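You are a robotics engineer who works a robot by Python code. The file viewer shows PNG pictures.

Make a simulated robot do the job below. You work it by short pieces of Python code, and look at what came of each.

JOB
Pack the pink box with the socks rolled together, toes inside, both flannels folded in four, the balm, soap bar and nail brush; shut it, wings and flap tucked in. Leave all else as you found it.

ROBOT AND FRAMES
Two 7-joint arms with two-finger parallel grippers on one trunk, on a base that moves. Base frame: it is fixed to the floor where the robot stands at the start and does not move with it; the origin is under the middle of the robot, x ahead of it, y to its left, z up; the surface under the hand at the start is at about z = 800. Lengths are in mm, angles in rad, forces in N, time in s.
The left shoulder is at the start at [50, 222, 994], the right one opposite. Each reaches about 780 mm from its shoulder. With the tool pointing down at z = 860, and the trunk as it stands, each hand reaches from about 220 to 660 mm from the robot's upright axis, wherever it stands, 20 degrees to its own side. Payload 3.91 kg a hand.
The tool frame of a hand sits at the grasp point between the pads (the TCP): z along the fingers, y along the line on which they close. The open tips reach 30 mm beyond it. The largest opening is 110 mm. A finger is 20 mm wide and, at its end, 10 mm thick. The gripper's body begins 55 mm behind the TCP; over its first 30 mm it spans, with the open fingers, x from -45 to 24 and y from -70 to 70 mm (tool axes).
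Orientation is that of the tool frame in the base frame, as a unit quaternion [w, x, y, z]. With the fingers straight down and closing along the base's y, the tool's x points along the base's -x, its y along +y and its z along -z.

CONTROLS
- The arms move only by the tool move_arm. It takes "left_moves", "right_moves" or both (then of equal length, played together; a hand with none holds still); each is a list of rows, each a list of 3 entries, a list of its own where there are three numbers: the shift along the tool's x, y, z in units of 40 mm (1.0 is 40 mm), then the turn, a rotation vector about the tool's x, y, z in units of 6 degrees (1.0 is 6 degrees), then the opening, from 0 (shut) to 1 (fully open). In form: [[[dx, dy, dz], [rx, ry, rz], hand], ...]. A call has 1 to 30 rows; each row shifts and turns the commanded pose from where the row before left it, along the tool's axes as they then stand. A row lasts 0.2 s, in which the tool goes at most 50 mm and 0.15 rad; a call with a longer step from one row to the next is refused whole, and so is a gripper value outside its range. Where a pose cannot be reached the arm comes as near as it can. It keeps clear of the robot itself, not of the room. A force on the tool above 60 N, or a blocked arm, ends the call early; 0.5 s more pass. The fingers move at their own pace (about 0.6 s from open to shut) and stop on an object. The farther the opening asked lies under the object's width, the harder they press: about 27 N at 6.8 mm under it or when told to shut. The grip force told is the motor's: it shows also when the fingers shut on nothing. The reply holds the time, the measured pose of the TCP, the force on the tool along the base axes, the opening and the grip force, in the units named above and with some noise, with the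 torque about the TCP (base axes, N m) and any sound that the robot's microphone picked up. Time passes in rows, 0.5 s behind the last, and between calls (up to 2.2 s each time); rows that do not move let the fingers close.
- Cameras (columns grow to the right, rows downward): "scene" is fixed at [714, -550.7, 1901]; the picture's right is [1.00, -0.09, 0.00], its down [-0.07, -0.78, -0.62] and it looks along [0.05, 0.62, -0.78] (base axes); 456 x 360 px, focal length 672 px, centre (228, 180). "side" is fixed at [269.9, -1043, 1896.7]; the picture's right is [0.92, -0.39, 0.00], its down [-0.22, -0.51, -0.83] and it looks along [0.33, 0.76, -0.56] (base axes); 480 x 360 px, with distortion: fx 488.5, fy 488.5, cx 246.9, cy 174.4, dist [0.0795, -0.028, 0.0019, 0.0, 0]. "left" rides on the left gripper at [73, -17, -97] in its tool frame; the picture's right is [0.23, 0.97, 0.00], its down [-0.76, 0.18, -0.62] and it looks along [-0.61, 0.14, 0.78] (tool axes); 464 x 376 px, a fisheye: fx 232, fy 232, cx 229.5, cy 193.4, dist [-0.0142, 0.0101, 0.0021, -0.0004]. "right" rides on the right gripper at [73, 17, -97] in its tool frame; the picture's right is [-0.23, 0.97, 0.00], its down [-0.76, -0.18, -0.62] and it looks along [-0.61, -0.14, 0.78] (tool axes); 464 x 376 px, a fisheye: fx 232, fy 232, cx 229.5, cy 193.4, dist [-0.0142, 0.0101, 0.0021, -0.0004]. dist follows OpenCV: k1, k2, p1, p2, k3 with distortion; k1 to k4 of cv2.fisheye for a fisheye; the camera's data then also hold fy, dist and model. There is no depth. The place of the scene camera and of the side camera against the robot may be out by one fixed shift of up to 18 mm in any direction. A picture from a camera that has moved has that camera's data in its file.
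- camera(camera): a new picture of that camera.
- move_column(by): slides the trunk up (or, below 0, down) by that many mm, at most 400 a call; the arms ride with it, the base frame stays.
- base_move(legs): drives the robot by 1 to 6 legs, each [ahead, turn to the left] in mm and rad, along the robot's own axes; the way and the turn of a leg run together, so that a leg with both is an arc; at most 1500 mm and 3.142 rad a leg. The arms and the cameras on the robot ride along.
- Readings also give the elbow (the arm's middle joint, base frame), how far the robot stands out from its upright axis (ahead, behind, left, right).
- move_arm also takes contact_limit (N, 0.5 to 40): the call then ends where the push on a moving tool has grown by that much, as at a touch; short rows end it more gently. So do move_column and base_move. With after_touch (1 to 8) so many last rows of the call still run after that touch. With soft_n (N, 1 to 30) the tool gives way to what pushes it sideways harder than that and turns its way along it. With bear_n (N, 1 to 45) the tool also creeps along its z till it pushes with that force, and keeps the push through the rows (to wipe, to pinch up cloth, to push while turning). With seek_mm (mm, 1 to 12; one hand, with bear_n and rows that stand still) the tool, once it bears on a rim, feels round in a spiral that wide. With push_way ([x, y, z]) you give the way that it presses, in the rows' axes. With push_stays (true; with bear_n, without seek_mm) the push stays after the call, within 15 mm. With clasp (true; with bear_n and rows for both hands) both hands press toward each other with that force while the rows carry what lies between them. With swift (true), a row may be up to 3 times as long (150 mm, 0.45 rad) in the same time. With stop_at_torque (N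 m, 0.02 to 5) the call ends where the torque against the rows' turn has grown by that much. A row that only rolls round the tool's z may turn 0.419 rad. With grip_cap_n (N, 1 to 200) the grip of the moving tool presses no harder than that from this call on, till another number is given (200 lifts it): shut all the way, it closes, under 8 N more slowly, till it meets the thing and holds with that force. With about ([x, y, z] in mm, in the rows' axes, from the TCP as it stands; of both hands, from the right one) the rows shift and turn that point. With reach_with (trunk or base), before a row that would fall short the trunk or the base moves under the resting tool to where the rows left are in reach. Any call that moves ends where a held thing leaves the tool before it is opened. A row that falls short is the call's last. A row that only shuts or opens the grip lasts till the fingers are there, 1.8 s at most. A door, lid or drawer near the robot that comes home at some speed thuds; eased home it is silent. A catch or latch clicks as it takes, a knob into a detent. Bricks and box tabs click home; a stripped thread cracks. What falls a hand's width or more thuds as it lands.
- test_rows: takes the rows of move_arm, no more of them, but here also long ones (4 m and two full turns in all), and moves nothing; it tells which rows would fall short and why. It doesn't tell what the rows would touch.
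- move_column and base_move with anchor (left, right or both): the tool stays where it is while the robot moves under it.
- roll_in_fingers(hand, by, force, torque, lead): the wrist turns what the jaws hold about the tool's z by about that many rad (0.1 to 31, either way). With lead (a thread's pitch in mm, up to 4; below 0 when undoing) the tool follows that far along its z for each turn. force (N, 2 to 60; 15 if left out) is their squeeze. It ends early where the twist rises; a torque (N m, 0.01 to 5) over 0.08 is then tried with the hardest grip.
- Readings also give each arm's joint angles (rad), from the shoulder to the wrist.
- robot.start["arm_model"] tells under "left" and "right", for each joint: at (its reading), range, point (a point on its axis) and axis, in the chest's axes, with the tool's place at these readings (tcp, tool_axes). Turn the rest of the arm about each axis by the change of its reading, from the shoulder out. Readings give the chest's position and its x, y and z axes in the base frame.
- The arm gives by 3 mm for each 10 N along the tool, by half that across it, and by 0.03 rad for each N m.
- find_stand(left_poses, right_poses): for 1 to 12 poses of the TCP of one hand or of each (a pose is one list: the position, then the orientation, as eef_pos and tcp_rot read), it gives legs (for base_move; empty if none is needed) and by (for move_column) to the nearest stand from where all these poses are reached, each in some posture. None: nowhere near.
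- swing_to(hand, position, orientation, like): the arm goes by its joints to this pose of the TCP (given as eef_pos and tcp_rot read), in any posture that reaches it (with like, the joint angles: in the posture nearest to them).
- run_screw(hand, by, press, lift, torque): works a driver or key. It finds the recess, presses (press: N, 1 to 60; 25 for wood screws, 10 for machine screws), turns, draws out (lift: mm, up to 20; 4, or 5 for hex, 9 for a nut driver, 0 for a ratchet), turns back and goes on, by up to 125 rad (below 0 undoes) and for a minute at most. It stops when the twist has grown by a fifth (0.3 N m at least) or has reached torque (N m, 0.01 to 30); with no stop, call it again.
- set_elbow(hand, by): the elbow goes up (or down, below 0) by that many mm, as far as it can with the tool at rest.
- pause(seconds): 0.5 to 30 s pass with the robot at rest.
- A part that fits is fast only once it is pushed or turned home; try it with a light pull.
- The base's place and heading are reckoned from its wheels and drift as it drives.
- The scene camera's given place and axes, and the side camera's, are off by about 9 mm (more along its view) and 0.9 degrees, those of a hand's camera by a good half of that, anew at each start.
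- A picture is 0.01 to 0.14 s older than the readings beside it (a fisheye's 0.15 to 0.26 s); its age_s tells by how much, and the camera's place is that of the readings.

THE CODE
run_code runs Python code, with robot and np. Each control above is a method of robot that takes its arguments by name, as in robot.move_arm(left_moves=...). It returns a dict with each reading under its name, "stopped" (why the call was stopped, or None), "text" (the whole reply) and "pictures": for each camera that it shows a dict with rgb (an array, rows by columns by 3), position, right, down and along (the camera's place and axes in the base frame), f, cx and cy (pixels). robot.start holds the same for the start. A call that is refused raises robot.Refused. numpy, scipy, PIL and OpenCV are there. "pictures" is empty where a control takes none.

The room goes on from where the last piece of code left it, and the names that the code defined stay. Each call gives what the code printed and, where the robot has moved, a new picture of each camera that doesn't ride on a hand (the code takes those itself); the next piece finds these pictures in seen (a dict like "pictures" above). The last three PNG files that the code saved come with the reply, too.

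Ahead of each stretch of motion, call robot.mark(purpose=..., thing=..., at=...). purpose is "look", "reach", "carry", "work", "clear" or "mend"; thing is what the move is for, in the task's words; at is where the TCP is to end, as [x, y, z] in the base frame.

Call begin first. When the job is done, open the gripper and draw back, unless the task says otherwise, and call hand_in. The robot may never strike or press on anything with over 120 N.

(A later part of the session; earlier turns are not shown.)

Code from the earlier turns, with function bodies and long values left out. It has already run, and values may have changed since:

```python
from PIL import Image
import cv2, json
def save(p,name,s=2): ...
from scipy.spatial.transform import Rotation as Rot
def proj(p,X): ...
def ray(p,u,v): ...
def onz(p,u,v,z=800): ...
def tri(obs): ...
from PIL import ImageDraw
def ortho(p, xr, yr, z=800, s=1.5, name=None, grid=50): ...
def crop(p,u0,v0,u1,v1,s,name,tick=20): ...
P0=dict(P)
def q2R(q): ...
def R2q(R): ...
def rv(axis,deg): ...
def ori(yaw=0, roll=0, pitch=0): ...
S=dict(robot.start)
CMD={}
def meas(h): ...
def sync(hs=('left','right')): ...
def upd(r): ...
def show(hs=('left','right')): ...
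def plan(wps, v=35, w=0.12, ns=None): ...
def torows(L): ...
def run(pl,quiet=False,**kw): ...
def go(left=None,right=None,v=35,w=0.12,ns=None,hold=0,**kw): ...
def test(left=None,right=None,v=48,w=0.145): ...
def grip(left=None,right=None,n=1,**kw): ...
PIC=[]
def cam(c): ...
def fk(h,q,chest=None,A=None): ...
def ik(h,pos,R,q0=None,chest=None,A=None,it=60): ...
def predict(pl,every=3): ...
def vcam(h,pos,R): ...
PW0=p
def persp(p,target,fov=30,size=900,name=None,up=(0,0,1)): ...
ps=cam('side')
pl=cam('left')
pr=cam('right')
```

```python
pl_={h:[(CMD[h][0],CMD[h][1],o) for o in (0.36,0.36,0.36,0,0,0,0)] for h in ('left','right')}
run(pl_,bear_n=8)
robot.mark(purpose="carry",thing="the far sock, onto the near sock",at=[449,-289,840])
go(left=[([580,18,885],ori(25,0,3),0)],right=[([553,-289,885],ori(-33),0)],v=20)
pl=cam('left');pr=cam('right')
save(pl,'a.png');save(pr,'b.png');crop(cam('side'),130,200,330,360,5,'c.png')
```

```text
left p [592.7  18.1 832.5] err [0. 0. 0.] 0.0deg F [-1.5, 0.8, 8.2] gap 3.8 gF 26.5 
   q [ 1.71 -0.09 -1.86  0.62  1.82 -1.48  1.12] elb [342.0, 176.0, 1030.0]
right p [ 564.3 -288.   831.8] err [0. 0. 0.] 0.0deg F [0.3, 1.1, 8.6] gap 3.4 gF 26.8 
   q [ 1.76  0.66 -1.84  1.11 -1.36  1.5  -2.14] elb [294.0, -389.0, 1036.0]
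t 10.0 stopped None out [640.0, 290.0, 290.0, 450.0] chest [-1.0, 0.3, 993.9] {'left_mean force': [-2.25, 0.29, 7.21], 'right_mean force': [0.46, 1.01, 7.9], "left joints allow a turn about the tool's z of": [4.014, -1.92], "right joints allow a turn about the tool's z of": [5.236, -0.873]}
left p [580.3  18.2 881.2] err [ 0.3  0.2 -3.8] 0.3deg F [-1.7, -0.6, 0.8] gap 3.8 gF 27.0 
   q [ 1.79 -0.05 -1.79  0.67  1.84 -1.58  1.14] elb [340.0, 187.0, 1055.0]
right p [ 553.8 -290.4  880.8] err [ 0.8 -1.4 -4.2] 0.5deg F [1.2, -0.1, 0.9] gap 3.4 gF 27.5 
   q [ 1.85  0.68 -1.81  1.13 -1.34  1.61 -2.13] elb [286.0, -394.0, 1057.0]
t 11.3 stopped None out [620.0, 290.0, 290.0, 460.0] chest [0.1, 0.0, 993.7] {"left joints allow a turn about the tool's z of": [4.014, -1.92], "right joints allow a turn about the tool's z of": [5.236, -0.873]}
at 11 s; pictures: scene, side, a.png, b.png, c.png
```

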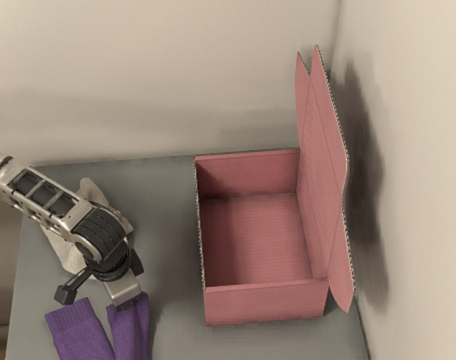

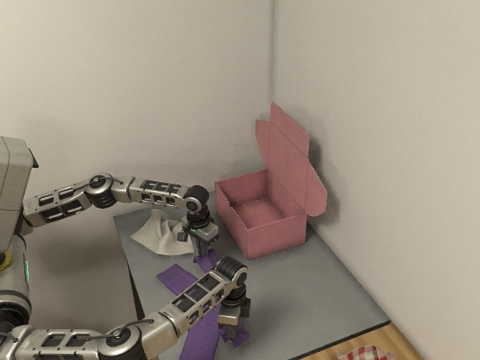

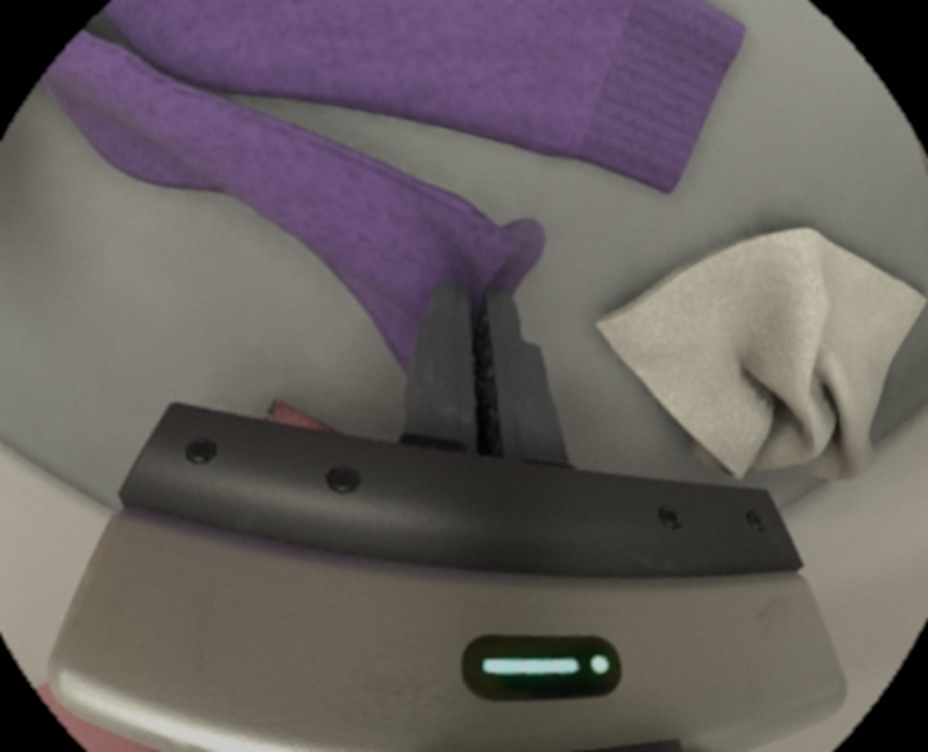

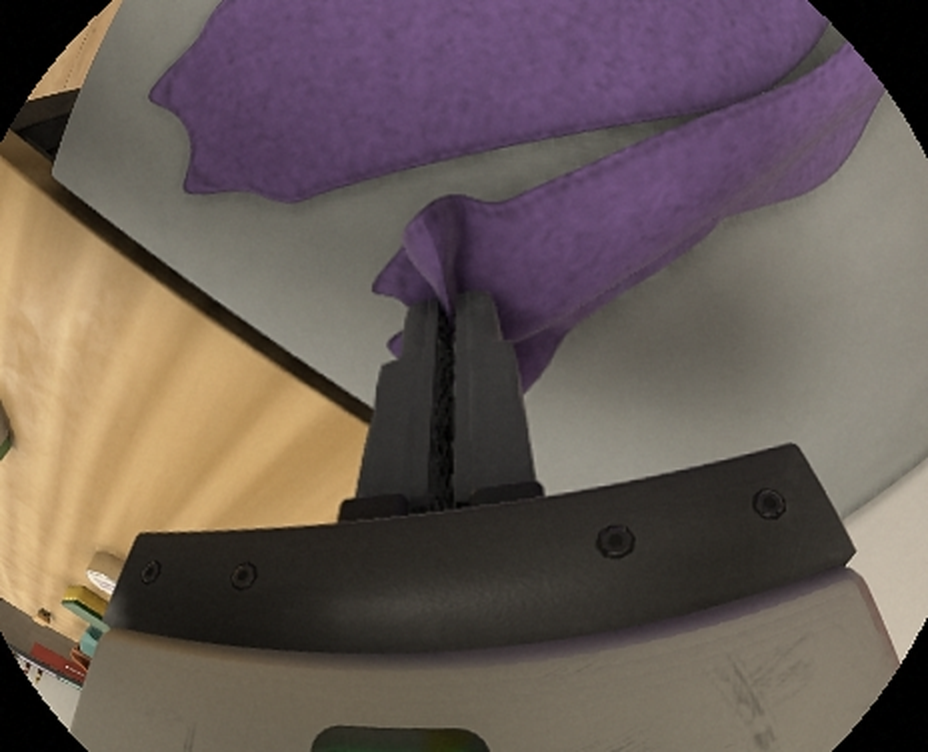

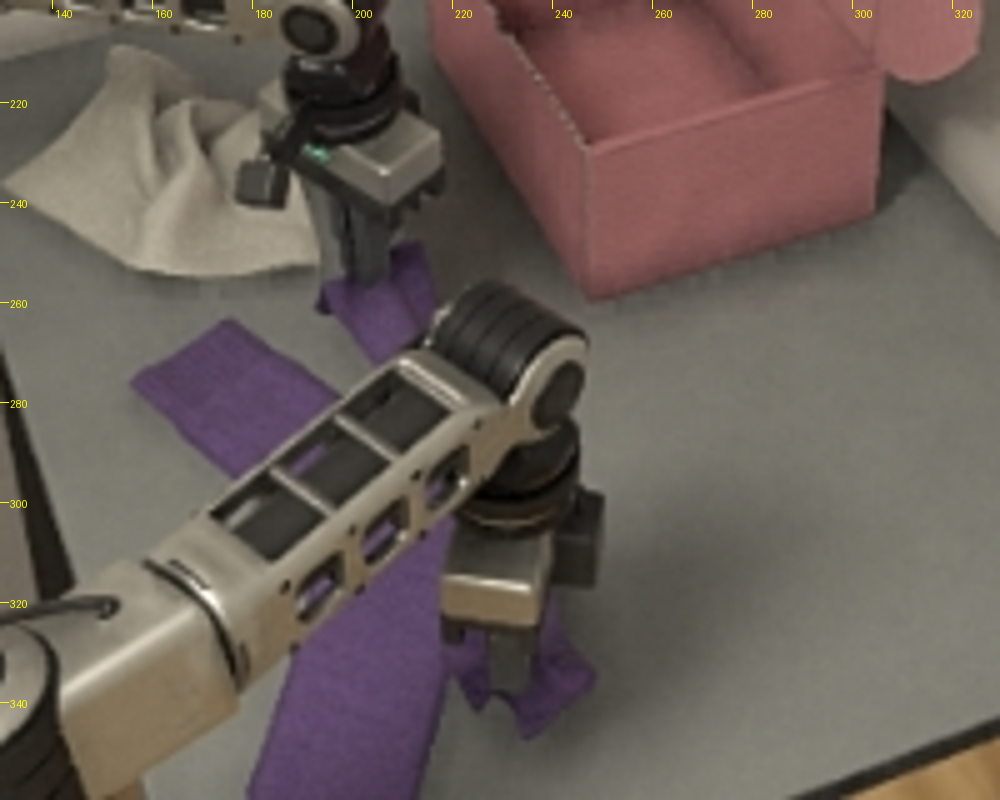

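```python
sync()
robot.mark(purpose="carry",thing="the far sock, onto the near sock",at=[458,-275,838])
go(left=[([545,3,892],ori(25),0),([495,2,862],None,0),([485,2,839],None,0)],
   right=[([518,-275,892],ori(-33),0),([468,-275,862],None,0),([458,-275,839],None,0)],v=16)
pl=cam('left');pr=cam('right')
save(pl,'a.png');save(pr,'b.png');crop(cam('side'),100,200,300,360,5,'c.png')
```

```text
left p [485.   3. 839.] err [ 0.  1. -0.] 0.3deg F [-0.6, 0.9, 0.7] gap 3.8 gF 26.7 
   q [ 1.81  0.15 -1.81  1.31  1.85 -1.45  1.54] elb [340.0, 249.0, 1059.0]
right p [ 457.2 -274.6  839.2] err [-0.8  0.4  0.2] 0.3deg F [0.1, -0.2, 0.3] gap 3.4 gF 26.8 
   q [ 1.89  0.95 -1.87  1.72 -1.4   1.5  -1.83] elb [231.0, -453.0, 1046.0]
t 13.4 stopped None out [530.0, 290.0, 320.0, 520.0] chest [-0.1, 0.1, 993.7] {"left joints allow a turn about the tool's z of": [4.538, -1.745], "right joints allow a turn about the tool's z of": [4.887, -1.047]}
at 14 s; pictures: scene, side, a.png, b.png, c.png
```

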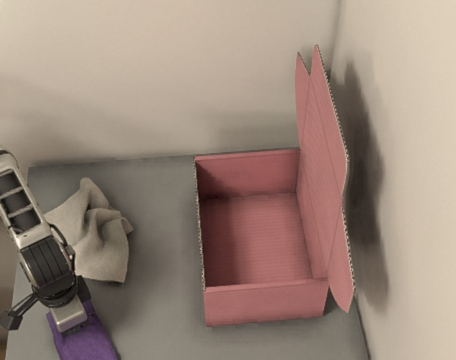

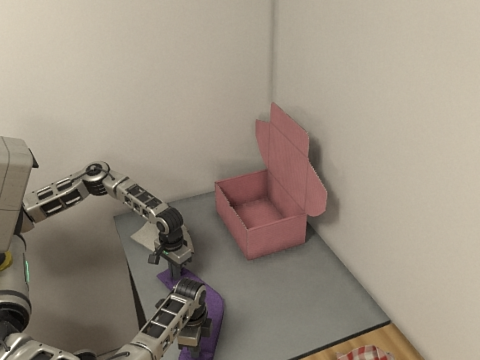

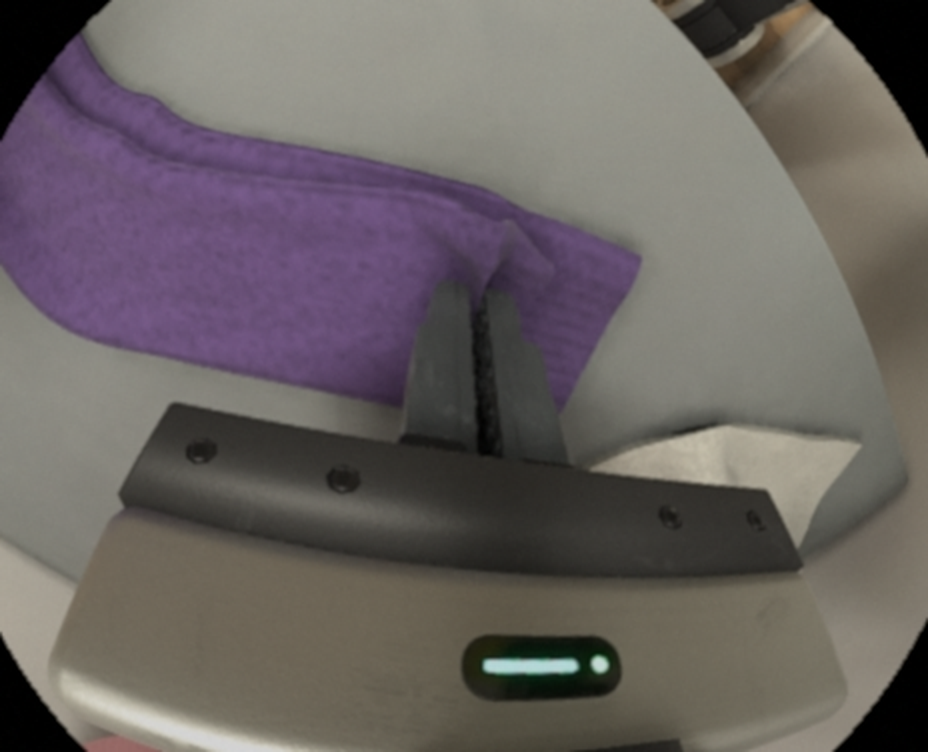

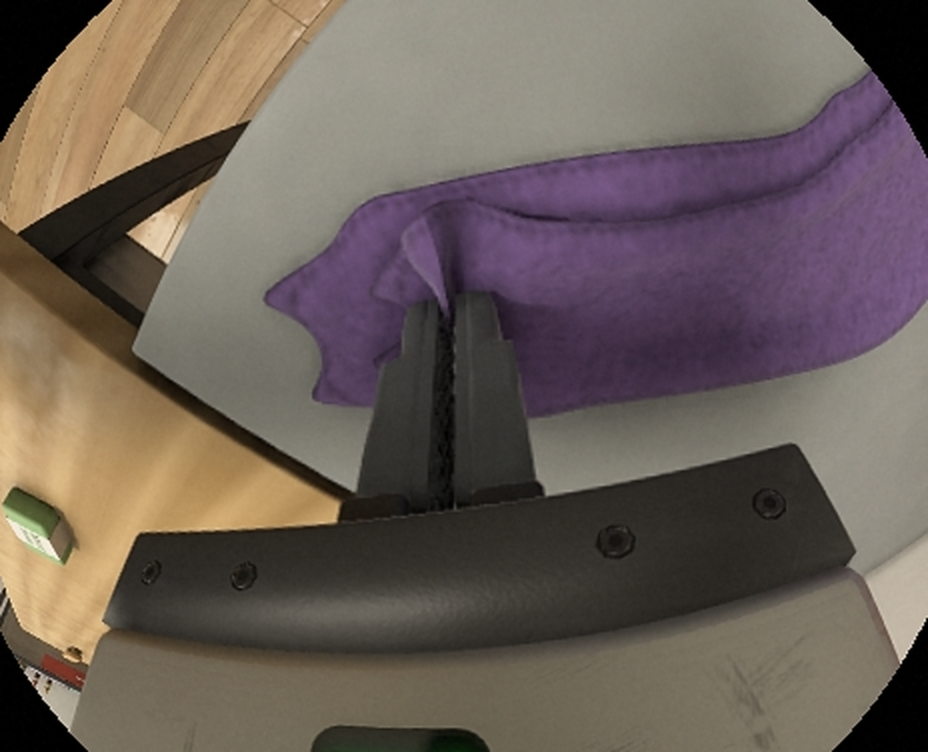

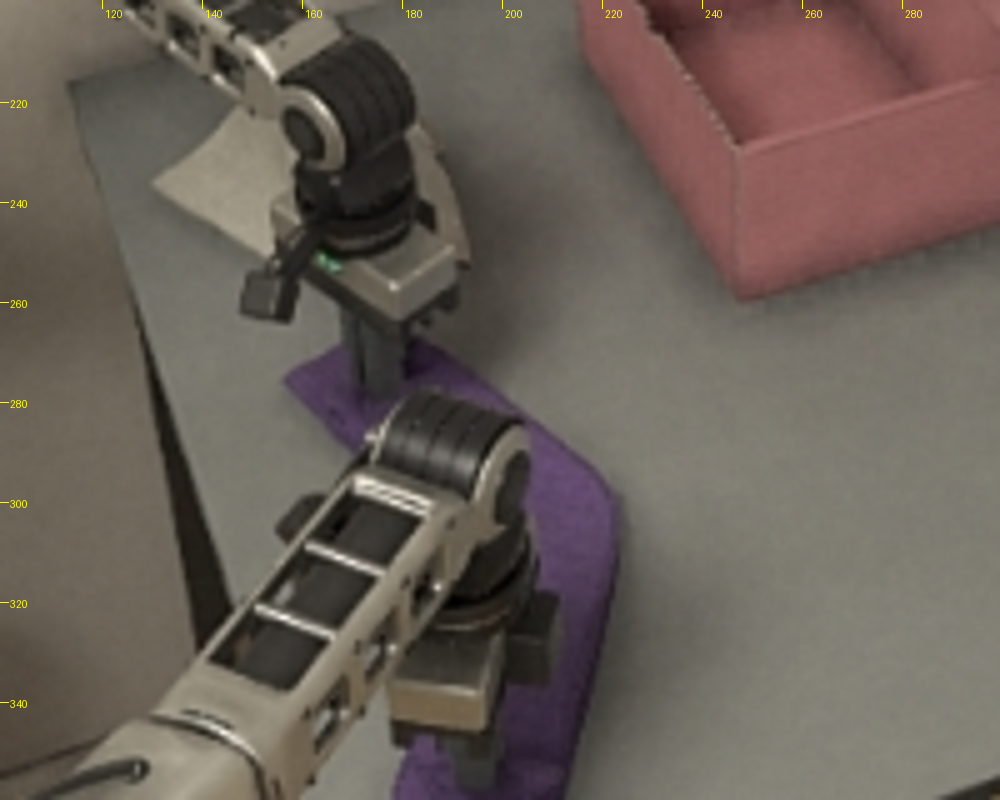

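```python
robot.mark(purpose="clear",thing="the upper sock",at=[444,-295,890])
go(left=[([481,5,838],None,0.05),([474,20,839],None,0.42),([472,26,845],None,0.5),([472,40,910],None,0.5)],
   right=[([453,-277,838],None,0.05),([444,-291,839],None,0.42),([441,-296,845],None,0.5),([441,-300,890],None,0.5)],ns=[1,3,1,3])
pl=cam('left');pr=cam('right')
ortho(pl,(380,650),(-200,150),name='a.png',s=2.6,z=804)
ortho(pr,(350,650),(-400,-50),name='b.png',s=2.6,z=804)
save(pr,'c.png',2)
```

```text
left p [472.1  41.  909.8] err [ 0.1  1.  -0.2] 0.2deg F [-0.8, -0.4, -0.2] gap 54.8 gF 0.1 
   q [ 1.94  0.29 -1.75  1.41  1.93 -1.57  1.53] elb [323.0, 287.0, 1095.0]
right p [ 441.2 -300.   890.4] err [0.2 0.  0.4] 0.3deg F [0.7, -0.5, 1.0] gap 55.4 gF 0.0 
   q [ 1.98  1.03 -1.82  1.74 -1.35  1.64 -1.88] elb [207.0, -468.0, 1056.0]
t 15.6 stopped None out [520.0, 290.0, 350.0, 540.0] chest [0.2, 0.0, 994.1] {"left joints allow a turn about the tool's z of": [4.538, -1.92], "right joints allow a turn about the tool's z of": [4.887, -1.047]}
at 16 s; pictures: scene, side, a.png, b.png, c.png
```

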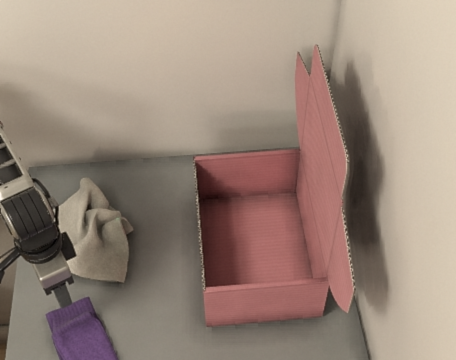

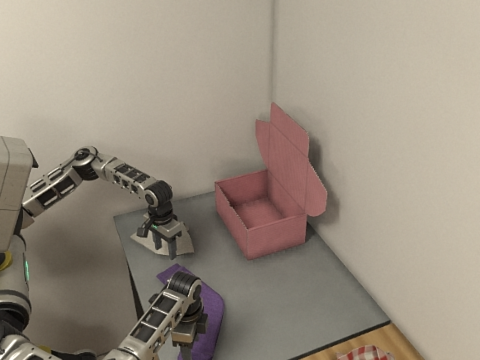

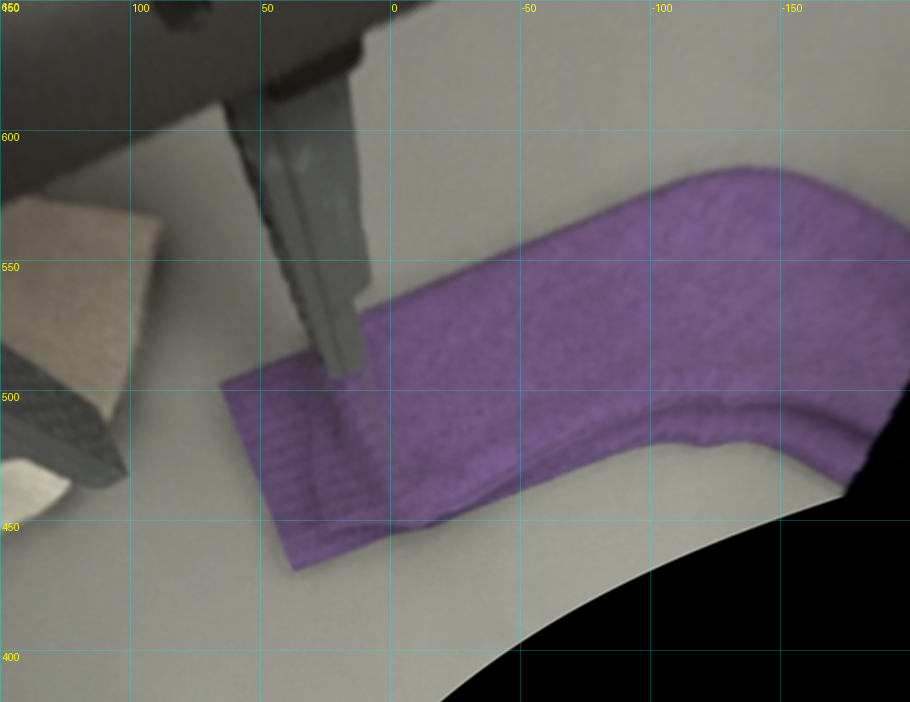

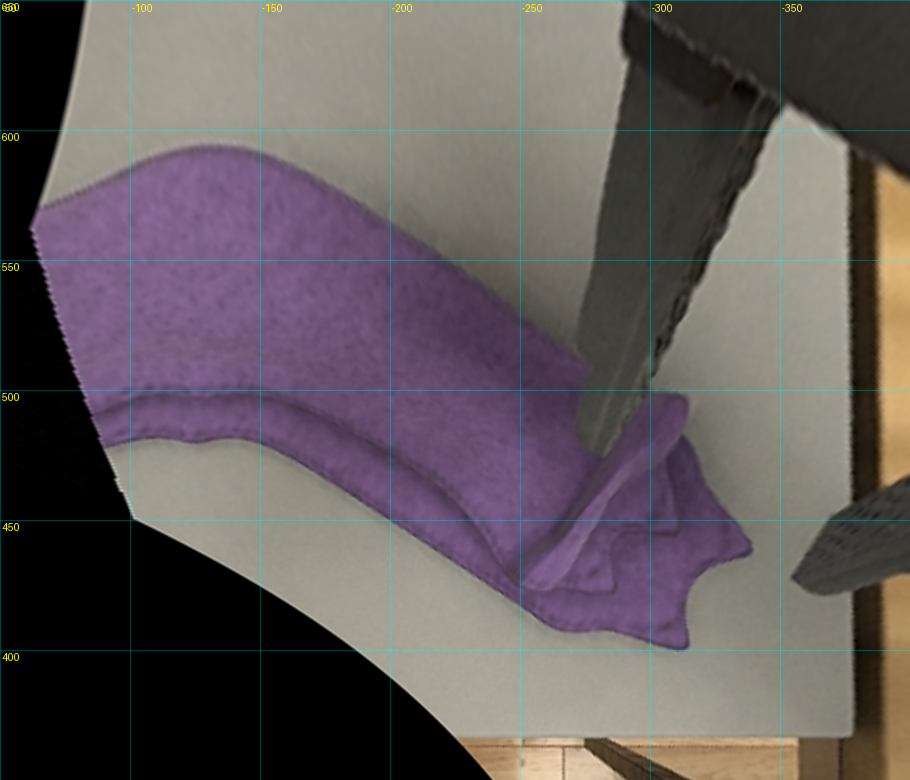

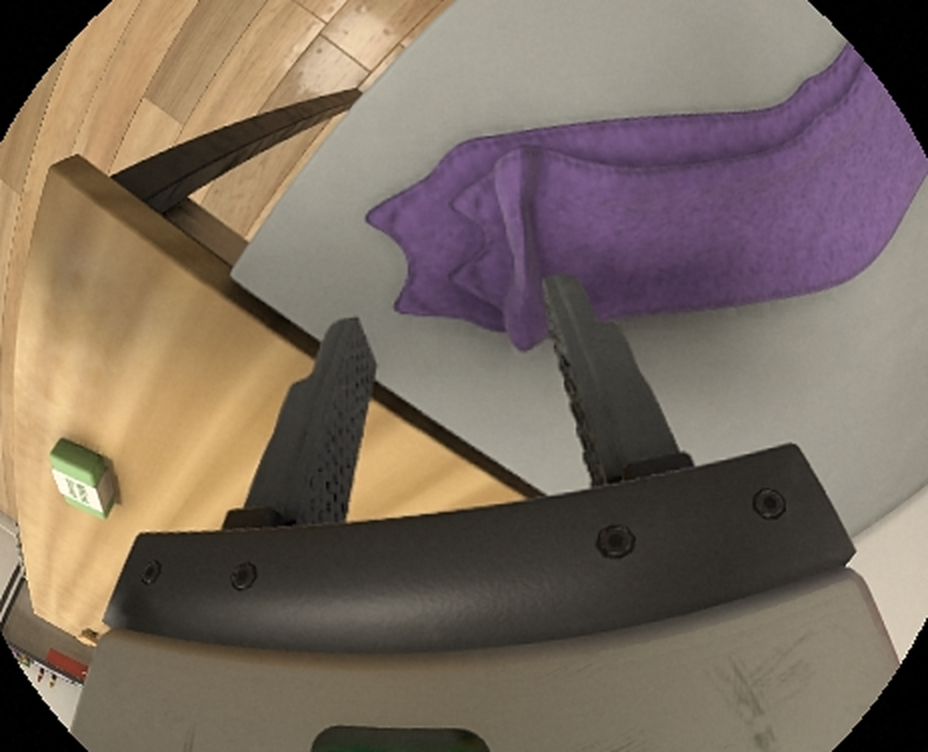

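```python
sync()
TZ=800.
def rollpose(O,yaw,s,h,lean,gap,ref=0,lat=0):
    # tip point (ref -1 rear inner tip, 0 middle, +1 front inner tip) at s along the sock, h above table; lean>0: hand leans forward (fingers point back)
    d=rv([0,0,1],yaw)@np.array([0,1.,0]); a=rv([0,0,1],yaw)@np.array([1.,0,0])
    R=ori(yaw,-lean)
    tip=np.array([O[0],O[1],TZ+h])+s*d+lat*a
    return (tip-30*R[:,2]-ref*gap/2*R[:,1],R,gap/110)
O1=(421,-327)
for ch in (994,1080):
  for s,lean in ((25,-35),(100,50),(200,50)):
    wp=rollpose(O1,-33,s,5,lean,20); q=None
    for p,R,o in plan({'right':[wp]})['right']: q,e,pts=ik('right',p,R,q,chest=[0,0,ch])
    print(ch,s,lean,q,round(e,3),pts[3].round(),pts[5].round())
test(right=[rollpose(O1,-33,25,5,0,30),rollpose(O1,-33,100,8,50,10)])
test(right=[rollpose(O1,-33,25,5,0,30),rollpose((535,-130),24,150,8,50,10)])
```

```text
994 25 -35 [ 1.77  1.48 -1.81  1.92 -1.21  1.02 -2.24] 0.0 [  97. -517.  999.] [ 366. -412.  985.]
994 100 50 [ 1.8   0.14 -2.29  1.   -1.26  1.99 -1.93] 0.001 [ 342. -249. 1050.] [ 567. -102.  946.]
994 200 50 [ 1.54 -0.33 -2.55  0.08 -1.15  1.99 -2.33] 0.1 [ 334. -131.  992.] [598. -20. 955.]
1080 25 -35 [ 1.57  1.43 -1.89  1.87 -1.23  0.77 -2.35] 0.0 [ 111. -514. 1074.] [ 366. -412.  985.]
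1080 100 50 [ 1.55  0.14 -2.14  0.87 -1.48  1.96 -1.9 ] 0.0 [ 347. -248. 1063.] [ 567. -102.  947.]
1080 200 50 [ 1.38 -0.32 -2.2   0.05 -1.53  1.99 -2.27] 0.073 [ 331. -135. 1030.] [589. -24. 965.]
9 rows: every row is in reach
16 rows: right hand would fall short: row 12, 13, 14, 15, 16 (row 12: the arm would meet the other arm; short by 20.0 mm and 0.052 rad; the last pose is in reach with the trunk moved by -50.0 mm; with reach_with the robot looks for a place from which the rows are in reach)
at 16 s; pictures: scene, side
```

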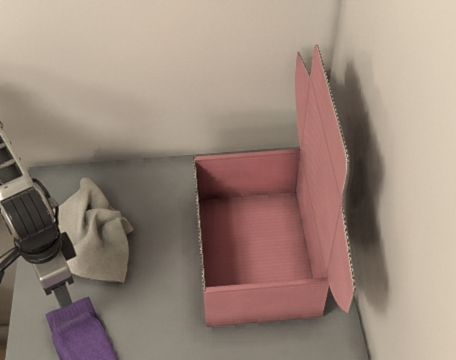

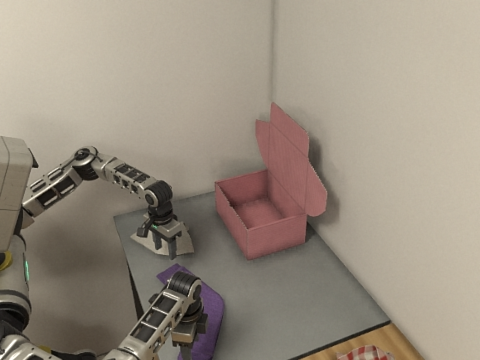

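```python
ps=seen['side']
im=crop(ps,0,110,200,360,4,None)
d=ImageDraw.Draw(im)
for r_,z,col in ((130,800,'red'),(130,700,'yellow'),(130,900,'cyan'),(290,300,'blue')):
    th=np.linspace(0,2*np.pi,60); uv=proj(ps,np.c_[r_*np.cos(th),r_*np.sin(th),np.full(60,z)])
    d.line([((u+.5)*4,(v-110+.5)*4) for u,v in uv],fill=col)
im.save('a.png')
save(pl,'b.png')
```

```text
at 16 s; pictures: a.png, b.png
```

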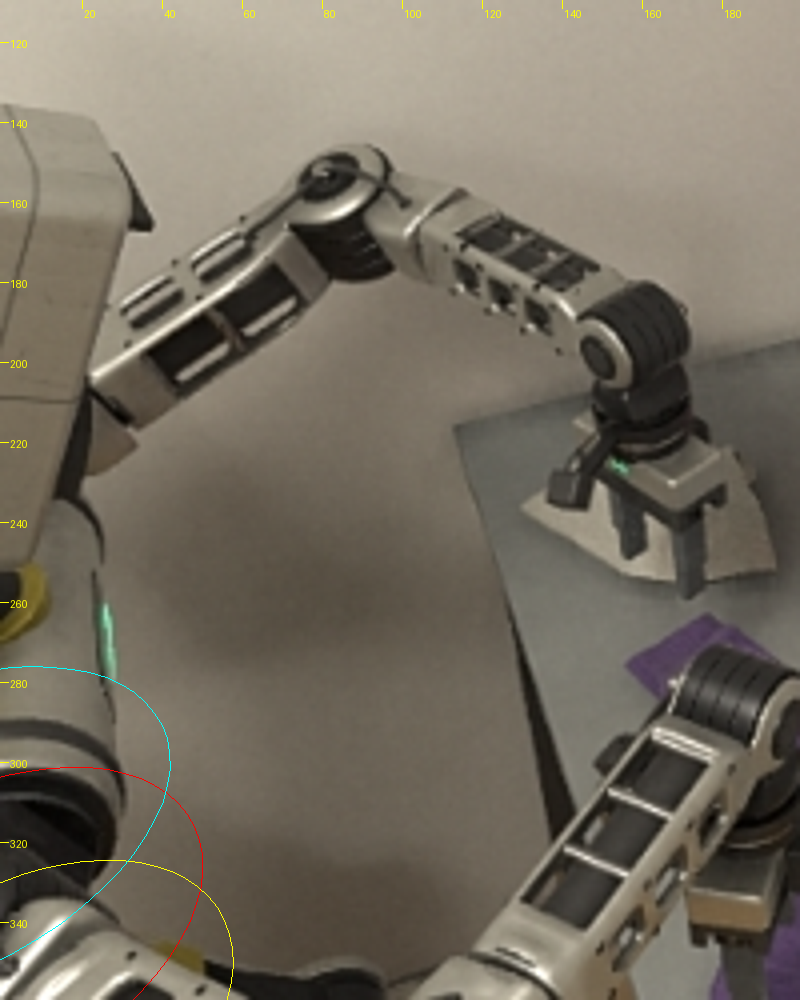

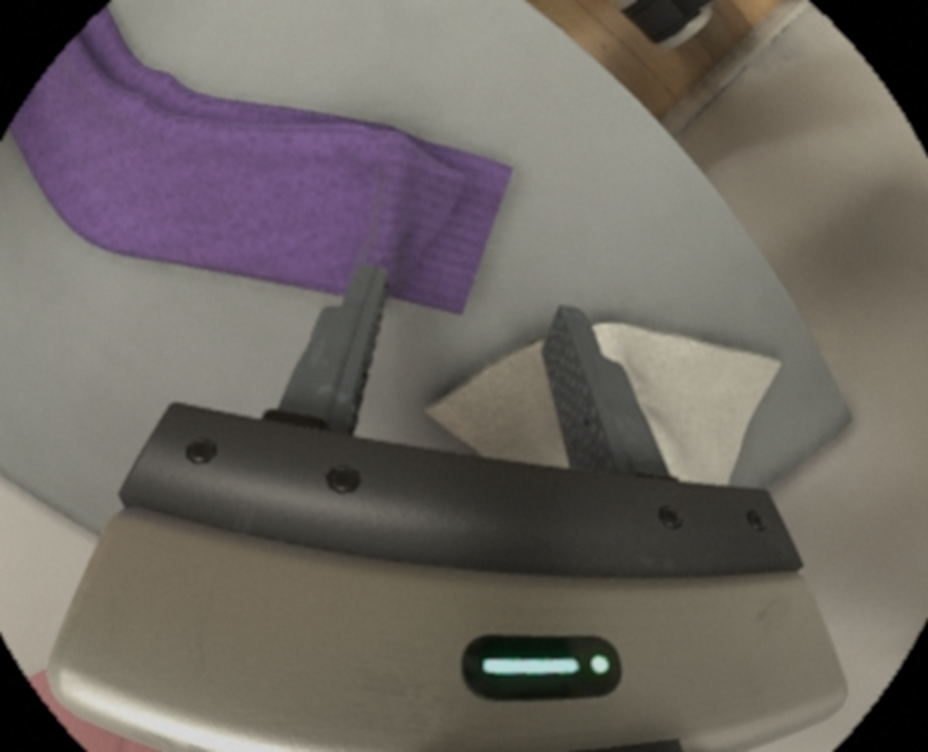

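```python
robot.mark(purpose="reach",thing="the toes of the stacked socks",at=[435,-306,831])
r=robot.base_move(legs=[[120,0]],anchor='right'); upd(r); sync(); show(); print(S['robot x, y, heading'])
pr=cam('right')
ortho(pr,(350,650),(-400,-50),name='b.png',s=2.6,z=802)
```

```text
left p [590.6  40.8 909.4] err [0. 0. 0.] 0.0deg F [-0.3, 0.5, 0.4] gap 54.8 gF 0.0 
   q [ 1.94  0.28 -1.75  1.41  1.93 -1.57  1.53] elb [441.0, 287.0, 1095.0]
right p [ 439.1 -300.4  889.8] err [0. 0. 0.] 0.0deg F [-0.2, 0.7, -0.1] gap 55.4 gF 0.0 
   q [ 2.04  1.35 -1.74  2.23 -1.32  1.73 -1.68] elb [245.0, -508.0, 1029.0]
t 18.4 stopped None out [520.0, 290.0, 350.0, 570.0] chest [118.6, 0.3, 994.1] {}
[113.0, -0.2, 0.001]
at 18 s; pictures: scene, side, b.png
```

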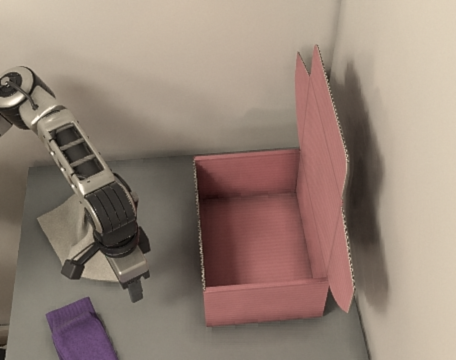

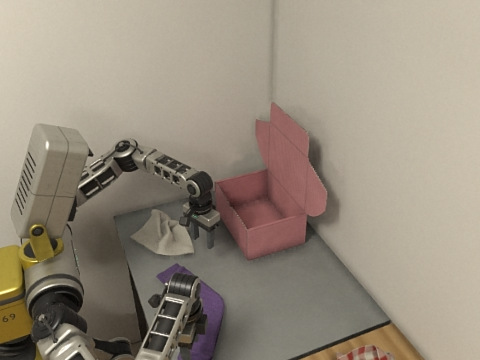

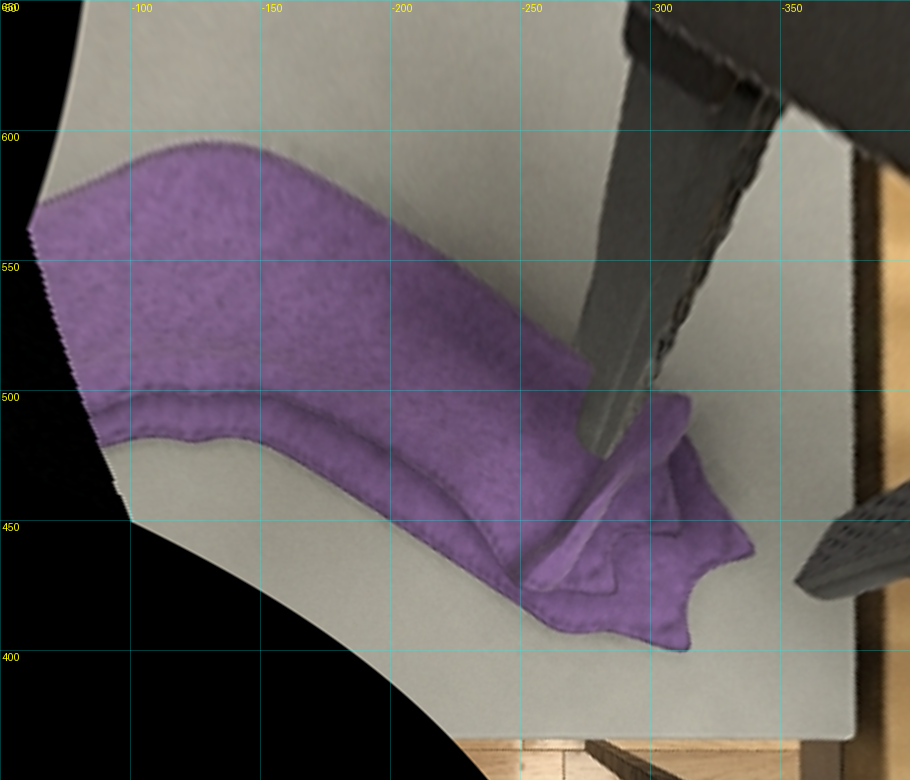

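```python
for i,p in enumerate(PIC): print(i,p['name'],p['t'],p.get('gap'))
def toolpt(p,v): return p['tcp'][0]+p['tcp'][1]@np.array(v,float)
def fingers(p,box,s,name):
    im=crop(p,*box,s,None,10); d=ImageDraw.Draw(im)
    for sg in (-1,1):
        g=p['gap']/2
        for poly in ([(10,sg*g,30),(-10,sg*g,30),(-10,sg*(g+10),30),(10,sg*(g+10),30),(10,sg*g,30),(10,sg*g,-30)],):
            uv=proj(p,[toolpt(p,v) for v in poly]); d.line([((u-box[0]+.5)*s,(v-box[1]+.5)*s) for u,v in uv],fill='red')
    im.save(name)
fingers(pr,(140,120,320,230),7,'a.png'); fingers(pl,(150,110,330,220),7,'b.png')
```

```text
0 right 2.3 43.8
1 side 2.3 None
2 left 4.6 39.2
3 right 4.6 40.8
4 left 11.3 3.8
5 right 11.3 3.4
6 side 11.3 None
7 left 13.4 3.8
8 right 13.4 3.4
9 side 13.4 None
10 left 15.6 54.8
11 right 15.6 55.4
12 right 18.4 55.4
at 18 s; pictures: a.png, b.png
```

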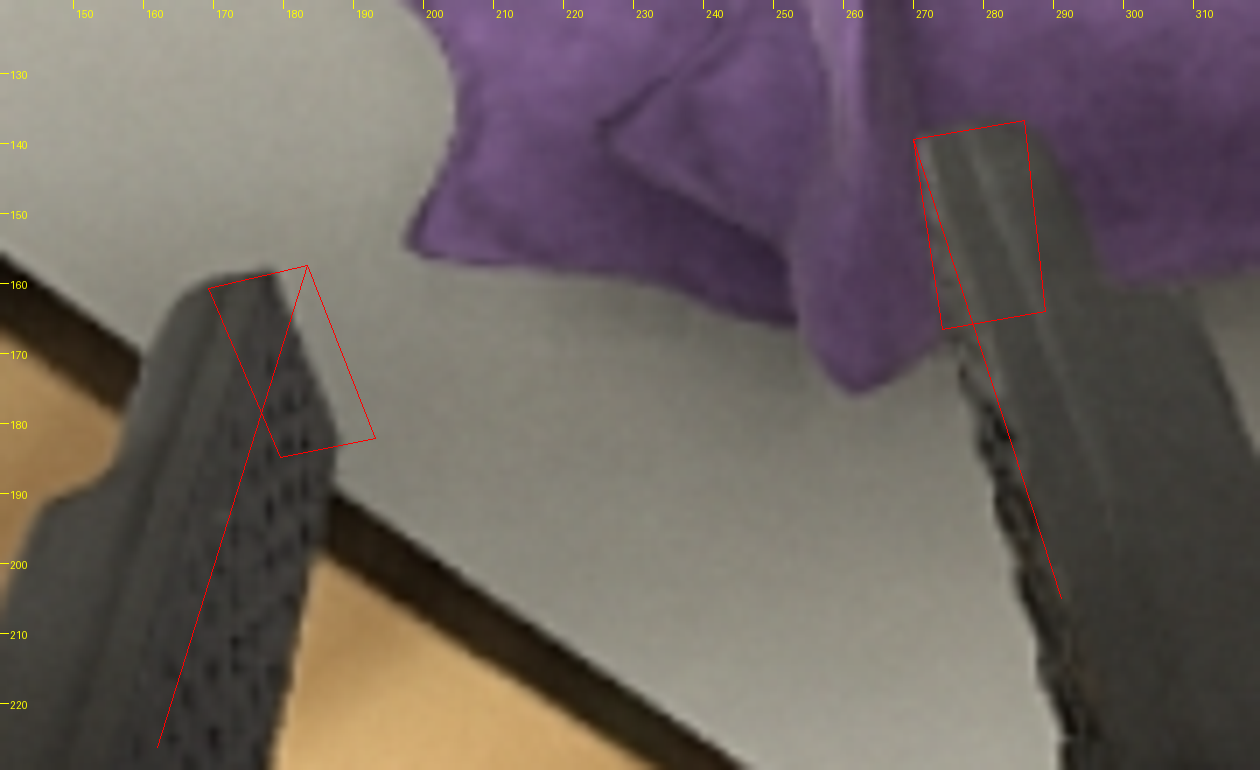

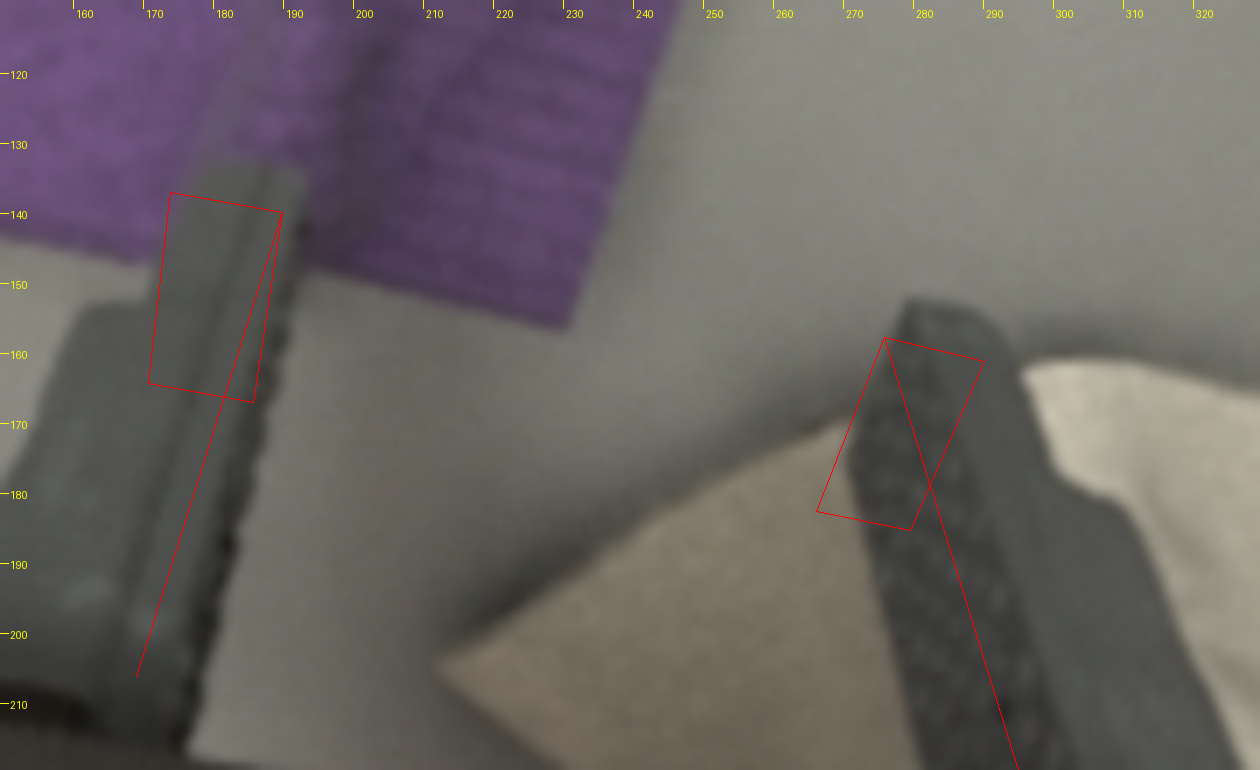

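```python
from scipy.optimize import least_squares
for h in ('left','right'):
    P0[h]['name']=h; P0[h]['tcp']=(np.array(robot.start[h+'_eef_pos']),q2R(robot.start[h+'_tcp_rot'])); P0[h]['gap']=110
P0['scene']['name']='scene';P0['side']['name']='side'
OBS=[]
def ob(p,z,**pts):
    for k,(x,y) in pts.items(): OBS.append((p,k,proj(p,[x,y,z])[0]))
ob(P0['left'],802,A=(617,70),B=(547,35),C=(504,69),F1=(572,90))
ob(PIC[2],803,A=(614,62.5),B=(545,32),C=(504,62.5),D=(433,33),F1=(568,84))
ob(PIC[10],804,C=(502,65),D=(431,37),F1=(566,88))
ob(P0['right'],800,D=(432,38),T1=(444,-346),T2=(408,-321),TC=(365,-382),F2=(398,262))
ob(PW0,802,U1=(560,-341))
ob(PIC[3],803,U1=(558,-339),U2=(520,-315),T1=(440,-340),T2=(402,-315))
ob(PIC[11],804,T1=(439,-339),T2=(401,-314),TC=(367,-378))
ob(P0['scene'],800,A=(622,74),B=(550,42),C=(506,73),D=(432,42),F1=(574,97),F2=(400,260),TL=(370,396))
ob(P0['side'],800,A=(622,86),B=(551,58),C=(503,85),U1=(568,-316),U2=(529,-294),F1=(577,112),TL=(369,402))
ob(PIC[1],802,F2=(403,270))
FIX=[(PIC[12],toolpt(PIC[12],v),uv) for v,uv in (((10,-27.7,30),(178.5,157.8)),((-10,-27.7,30),(187.5,183)),((10,27.7,30),(270.5,139)))]
FIX+=[(PIC[10],toolpt(PIC[10],v),uv) for v,uv in (((10,-27.4,30),(193.3,134.8)),((10,27.4,30),(279,152)),((-10,27.4,30),(270.3,176)))]
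COR={c:np.zeros(6) for c in ('left','right','scene','side')}
def fixp(p,c=None):
    p=p.get('raw',p); c=COR[p['name']] if c is None else c
    A=np.array([p['right'],p['down'],p['along']]).T
    q=dict(p); q['raw']=p; q['position']=p['position']+A@c[:3]; B=A@Rot.from_rotvec(np.radians(c[3:])).as_matrix()
    q['right'],q['down'],q['along']=B.T; return q
ZP={}
def bundle():
    names=sorted({k for _,k,_ in OBS}); cams=list(COR)
    X0=[]
    for n in names:
        o=[(p,uv) for p,k,uv in OBS if k==n]
        X0.append(onz(o[0][0],*o[0][1],802) if ZP.get(n,1) is not None else tri([(p,*uv) for p,uv in o])[0])
    def res(x):
        C={c:x[6*i:6*i+6] for i,c in enumerate(cams)}; X=dict(zip(names,x[24:].reshape(-1,3))); r=[]
        for p,k,uv in OBS: r+=list((proj(fixp(p,C[p['name']]),X[k])[0]-uv)/1.0)
        for p,Y,uv in FIX: r+=list((proj(fixp(p,C[p['name']]),Y)[0]-uv)/1.0)
        for c in cams:
            s=(3,0.35) if c in('left','right') else (9,0.6); r+=list(C[c][:3]/s[0])+list(C[c][3:]/s[1])
        for n in names:
            z=ZP.get(n,(800.5 if n[:2] in('TC','TL') else 802.5))
            if z is not None: r.append((X[n][2]-z)/1.5)
        return np.array(r)
    s=least_squares(res,np.r_[np.zeros(24),np.ravel(X0)],loss='soft_l1')
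    for i,c in enumerate(cams): COR[c]=s.x[6*i:6*i+6]
    X=dict(zip(names,s.x[24:].reshape(-1,3)))
    print(COR); print('rms',np.sqrt(np.mean(s.fun[:2*(len(OBS)+len(FIX))]**2))); return X
X=bundle(); print(X)
_cam=cam
def cam(c):
    p=fixp(_cam(c)); PIC[-1]=p; return p
pr=fixp(pr)
def orthos(p,O,yaw,sr,lr,z=802,s=4,name=None):
    # picture: right = -s (as in the top views), up = lateral away from robot
    d=rv([0,0,1],yaw)@np.array([0,1.,0]); a=rv([0,0,1],yaw)@np.array([1.,0,0])
    W=int((sr[1]-sr[0])*s);H=int((lr[1]-lr[0])*s)
    L,Sx=np.meshgrid(lr[1]-(np.arange(H)+.5)/s,sr[1]-(np.arange(W)+.5)/s,indexing='ij')
    uv=proj(p,np.array([O[0],O[1],z])+np.outer(Sx.ravel(),d)+np.outer(L.ravel(),a)).astype(np.float32)
    im=Image.fromarray(cv2.remap(np.asarray(p['rgb']).astype(np.uint8),uv[:,0].reshape(H,W),uv[:,1].reshape(H,W),cv2.INTER_CUBIC)); dr=ImageDraw.Draw(im,'RGBA')
    for x in range(int(np.ceil(lr[0]/20))*20,int(lr[1])+1,20): r=(lr[1]-x)*s; dr.line([0,r,W,r],fill=(0,255,255,45)); dr.text((2,r+1),str(x),fill='yellow')
    for y in range(int(np.ceil(sr[0]/20))*20,int(sr[1])+1,20): c=(sr[1]-y)*s; dr.line([c,0,c,H],fill=(0,255,255,45)); dr.text((c+2,2),str(y),fill='yellow')
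    if name: im.save(name)
    return im
O1=((X['T1']+X['T2'])/2)[:2]; print(O1)
orthos(pr,O1,-33,(-30,290),(-90,90),803,4,'a.png')
```

```text
{'left': array([-2.23,  4.08, -1.91,  0.04, -0.09,  0.64]), 'right': array([ 2.74, -0.1 ,  3.45,  0.16, -0.24,  0.09]), 'scene': array([-0.27,  3.15,  1.8 , -0.2 , -0.01,  0.37]), 'side': array([  2.08,   6.51, -11.35,  -0.24,   0.22,   0.65])}
rms 0.8099820252892376
{'A': array([619.7 ,  65.41, 801.08]), 'B': array([547.95,  33.45, 803.09]), 'C': array([505.75,  66.02, 801.96]), 'D': array([432.48,  36.77, 802.08]), 'F1': array([572.94,  87.99, 802.63]), 'F2': array([400.07, 253.47, 802.54]), 'T1': array([ 442.01, -338.67,  801.78]), 'T2': array([ 404.5 , -313.47,  802.09]), 'TC': array([ 368.41, -378.39,  800.09]), 'TL': array([370.92, 388.01, 800.38]), 'U1': array([ 560.18, -337.99,  802.52]), 'U2': array([ 522.39, -313.57,  802.52])}
[ 423.25 -326.07]
at 18 s; pictures: a.png
```

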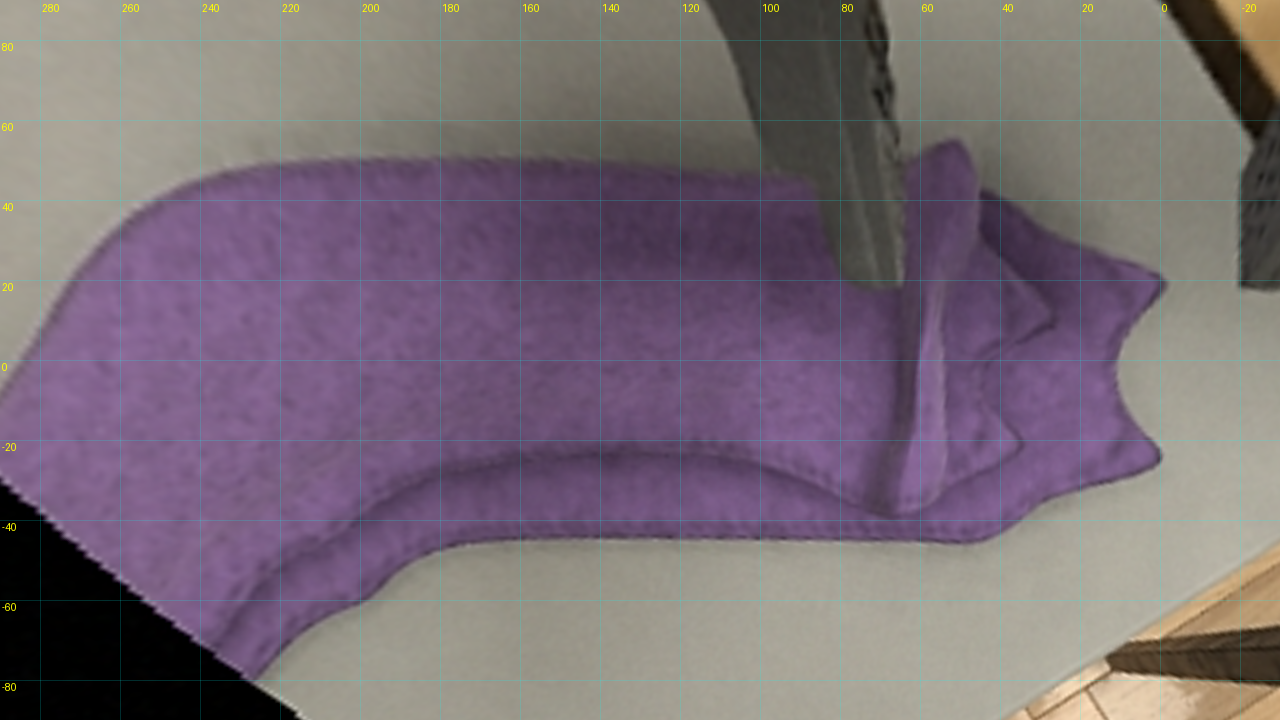

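```python
def RP(s,h,lean,gap,ref=0,lat=0): return rollpose(O1,YAW,s,h,lean,gap,ref,lat)
YAW=-33
robot.mark(purpose="reach",thing="the toes of the stacked socks",at=list(RP(26,1,0,36)[0]))
go(right=[RP(25,25,-3,36),RP(25,5,-3,36)],v=20)
grip(right=36/110,n=5,bear_n=7)
p0,R0=CMD['right']; d=rv([0,0,1],YAW)@np.array([0,1.,0])
pl_={'right':[(p0+d*k,R0,o/110) for k,o in ((0,36),(3,29),(7,21),(11,13),(14,0),(15,0),(15,0),(15,0))]}
run(pl_,bear_n=7)
pr=cam('right'); crop(pr,120,40,360,220,5,'a.png')
```

```text
right p [ 435.4 -306.1  835.2] err [-0.61  0.32  0.24] 0.2deg F [0.2, 0.1, 0.1] gap 36.4 gF 0.1 
   q [ 1.91  1.44 -1.8   2.29 -1.46  1.57 -1.73] elb [224.0, -515.0, 1009.0]
t 19.4 stopped None out [520.0, 290.0, 350.0, 580.0] chest [118.1, 0.4, 994.2] {"right joints allow a turn about the tool's z of": [4.712, -1.222]}
right p [ 435.8 -305.9  832.2] err [0. 0. 0.] 0.0deg F [-1.4, -0.2, 7.9] gap 36.2 gF 0.0 
   q [ 1.9   1.45 -1.81  2.29 -1.48  1.56 -1.73] elb [223.0, -515.0, 1008.0]
t 20.5 stopped None out [520.0, 290.0, 350.0, 580.0] chest [117.8, 0.6, 994.2] {'left_mean force': [-0.13, 1.0, 0.28], 'right_mean force': [-0.58, -0.01, 4.47], "right joints allow a turn about the tool's z of": [4.712, -1.222]}
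right p [ 443.9 -293.8  833. ] err [0. 0. 0.] 0.0deg F [-1.1, 0.1, 7.2] gap 3.6 gF 27.0 
   q [ 1.89  1.39 -1.8   2.27 -1.47  1.54 -1.69] elb [238.0, -511.0, 1013.0]
t 22.1 stopped None out [520.0, 290.0, 350.0, 580.0] chest [117.8, 0.5, 994.2] {'left_mean force': [-0.12, 1.02, 0.31], 'right_mean force': [-1.14, -0.08, 7.2], "right joints allow a turn about the tool's z of": [4.538, -1.222]}
at 22 s; pictures: scene, side, a.png
```

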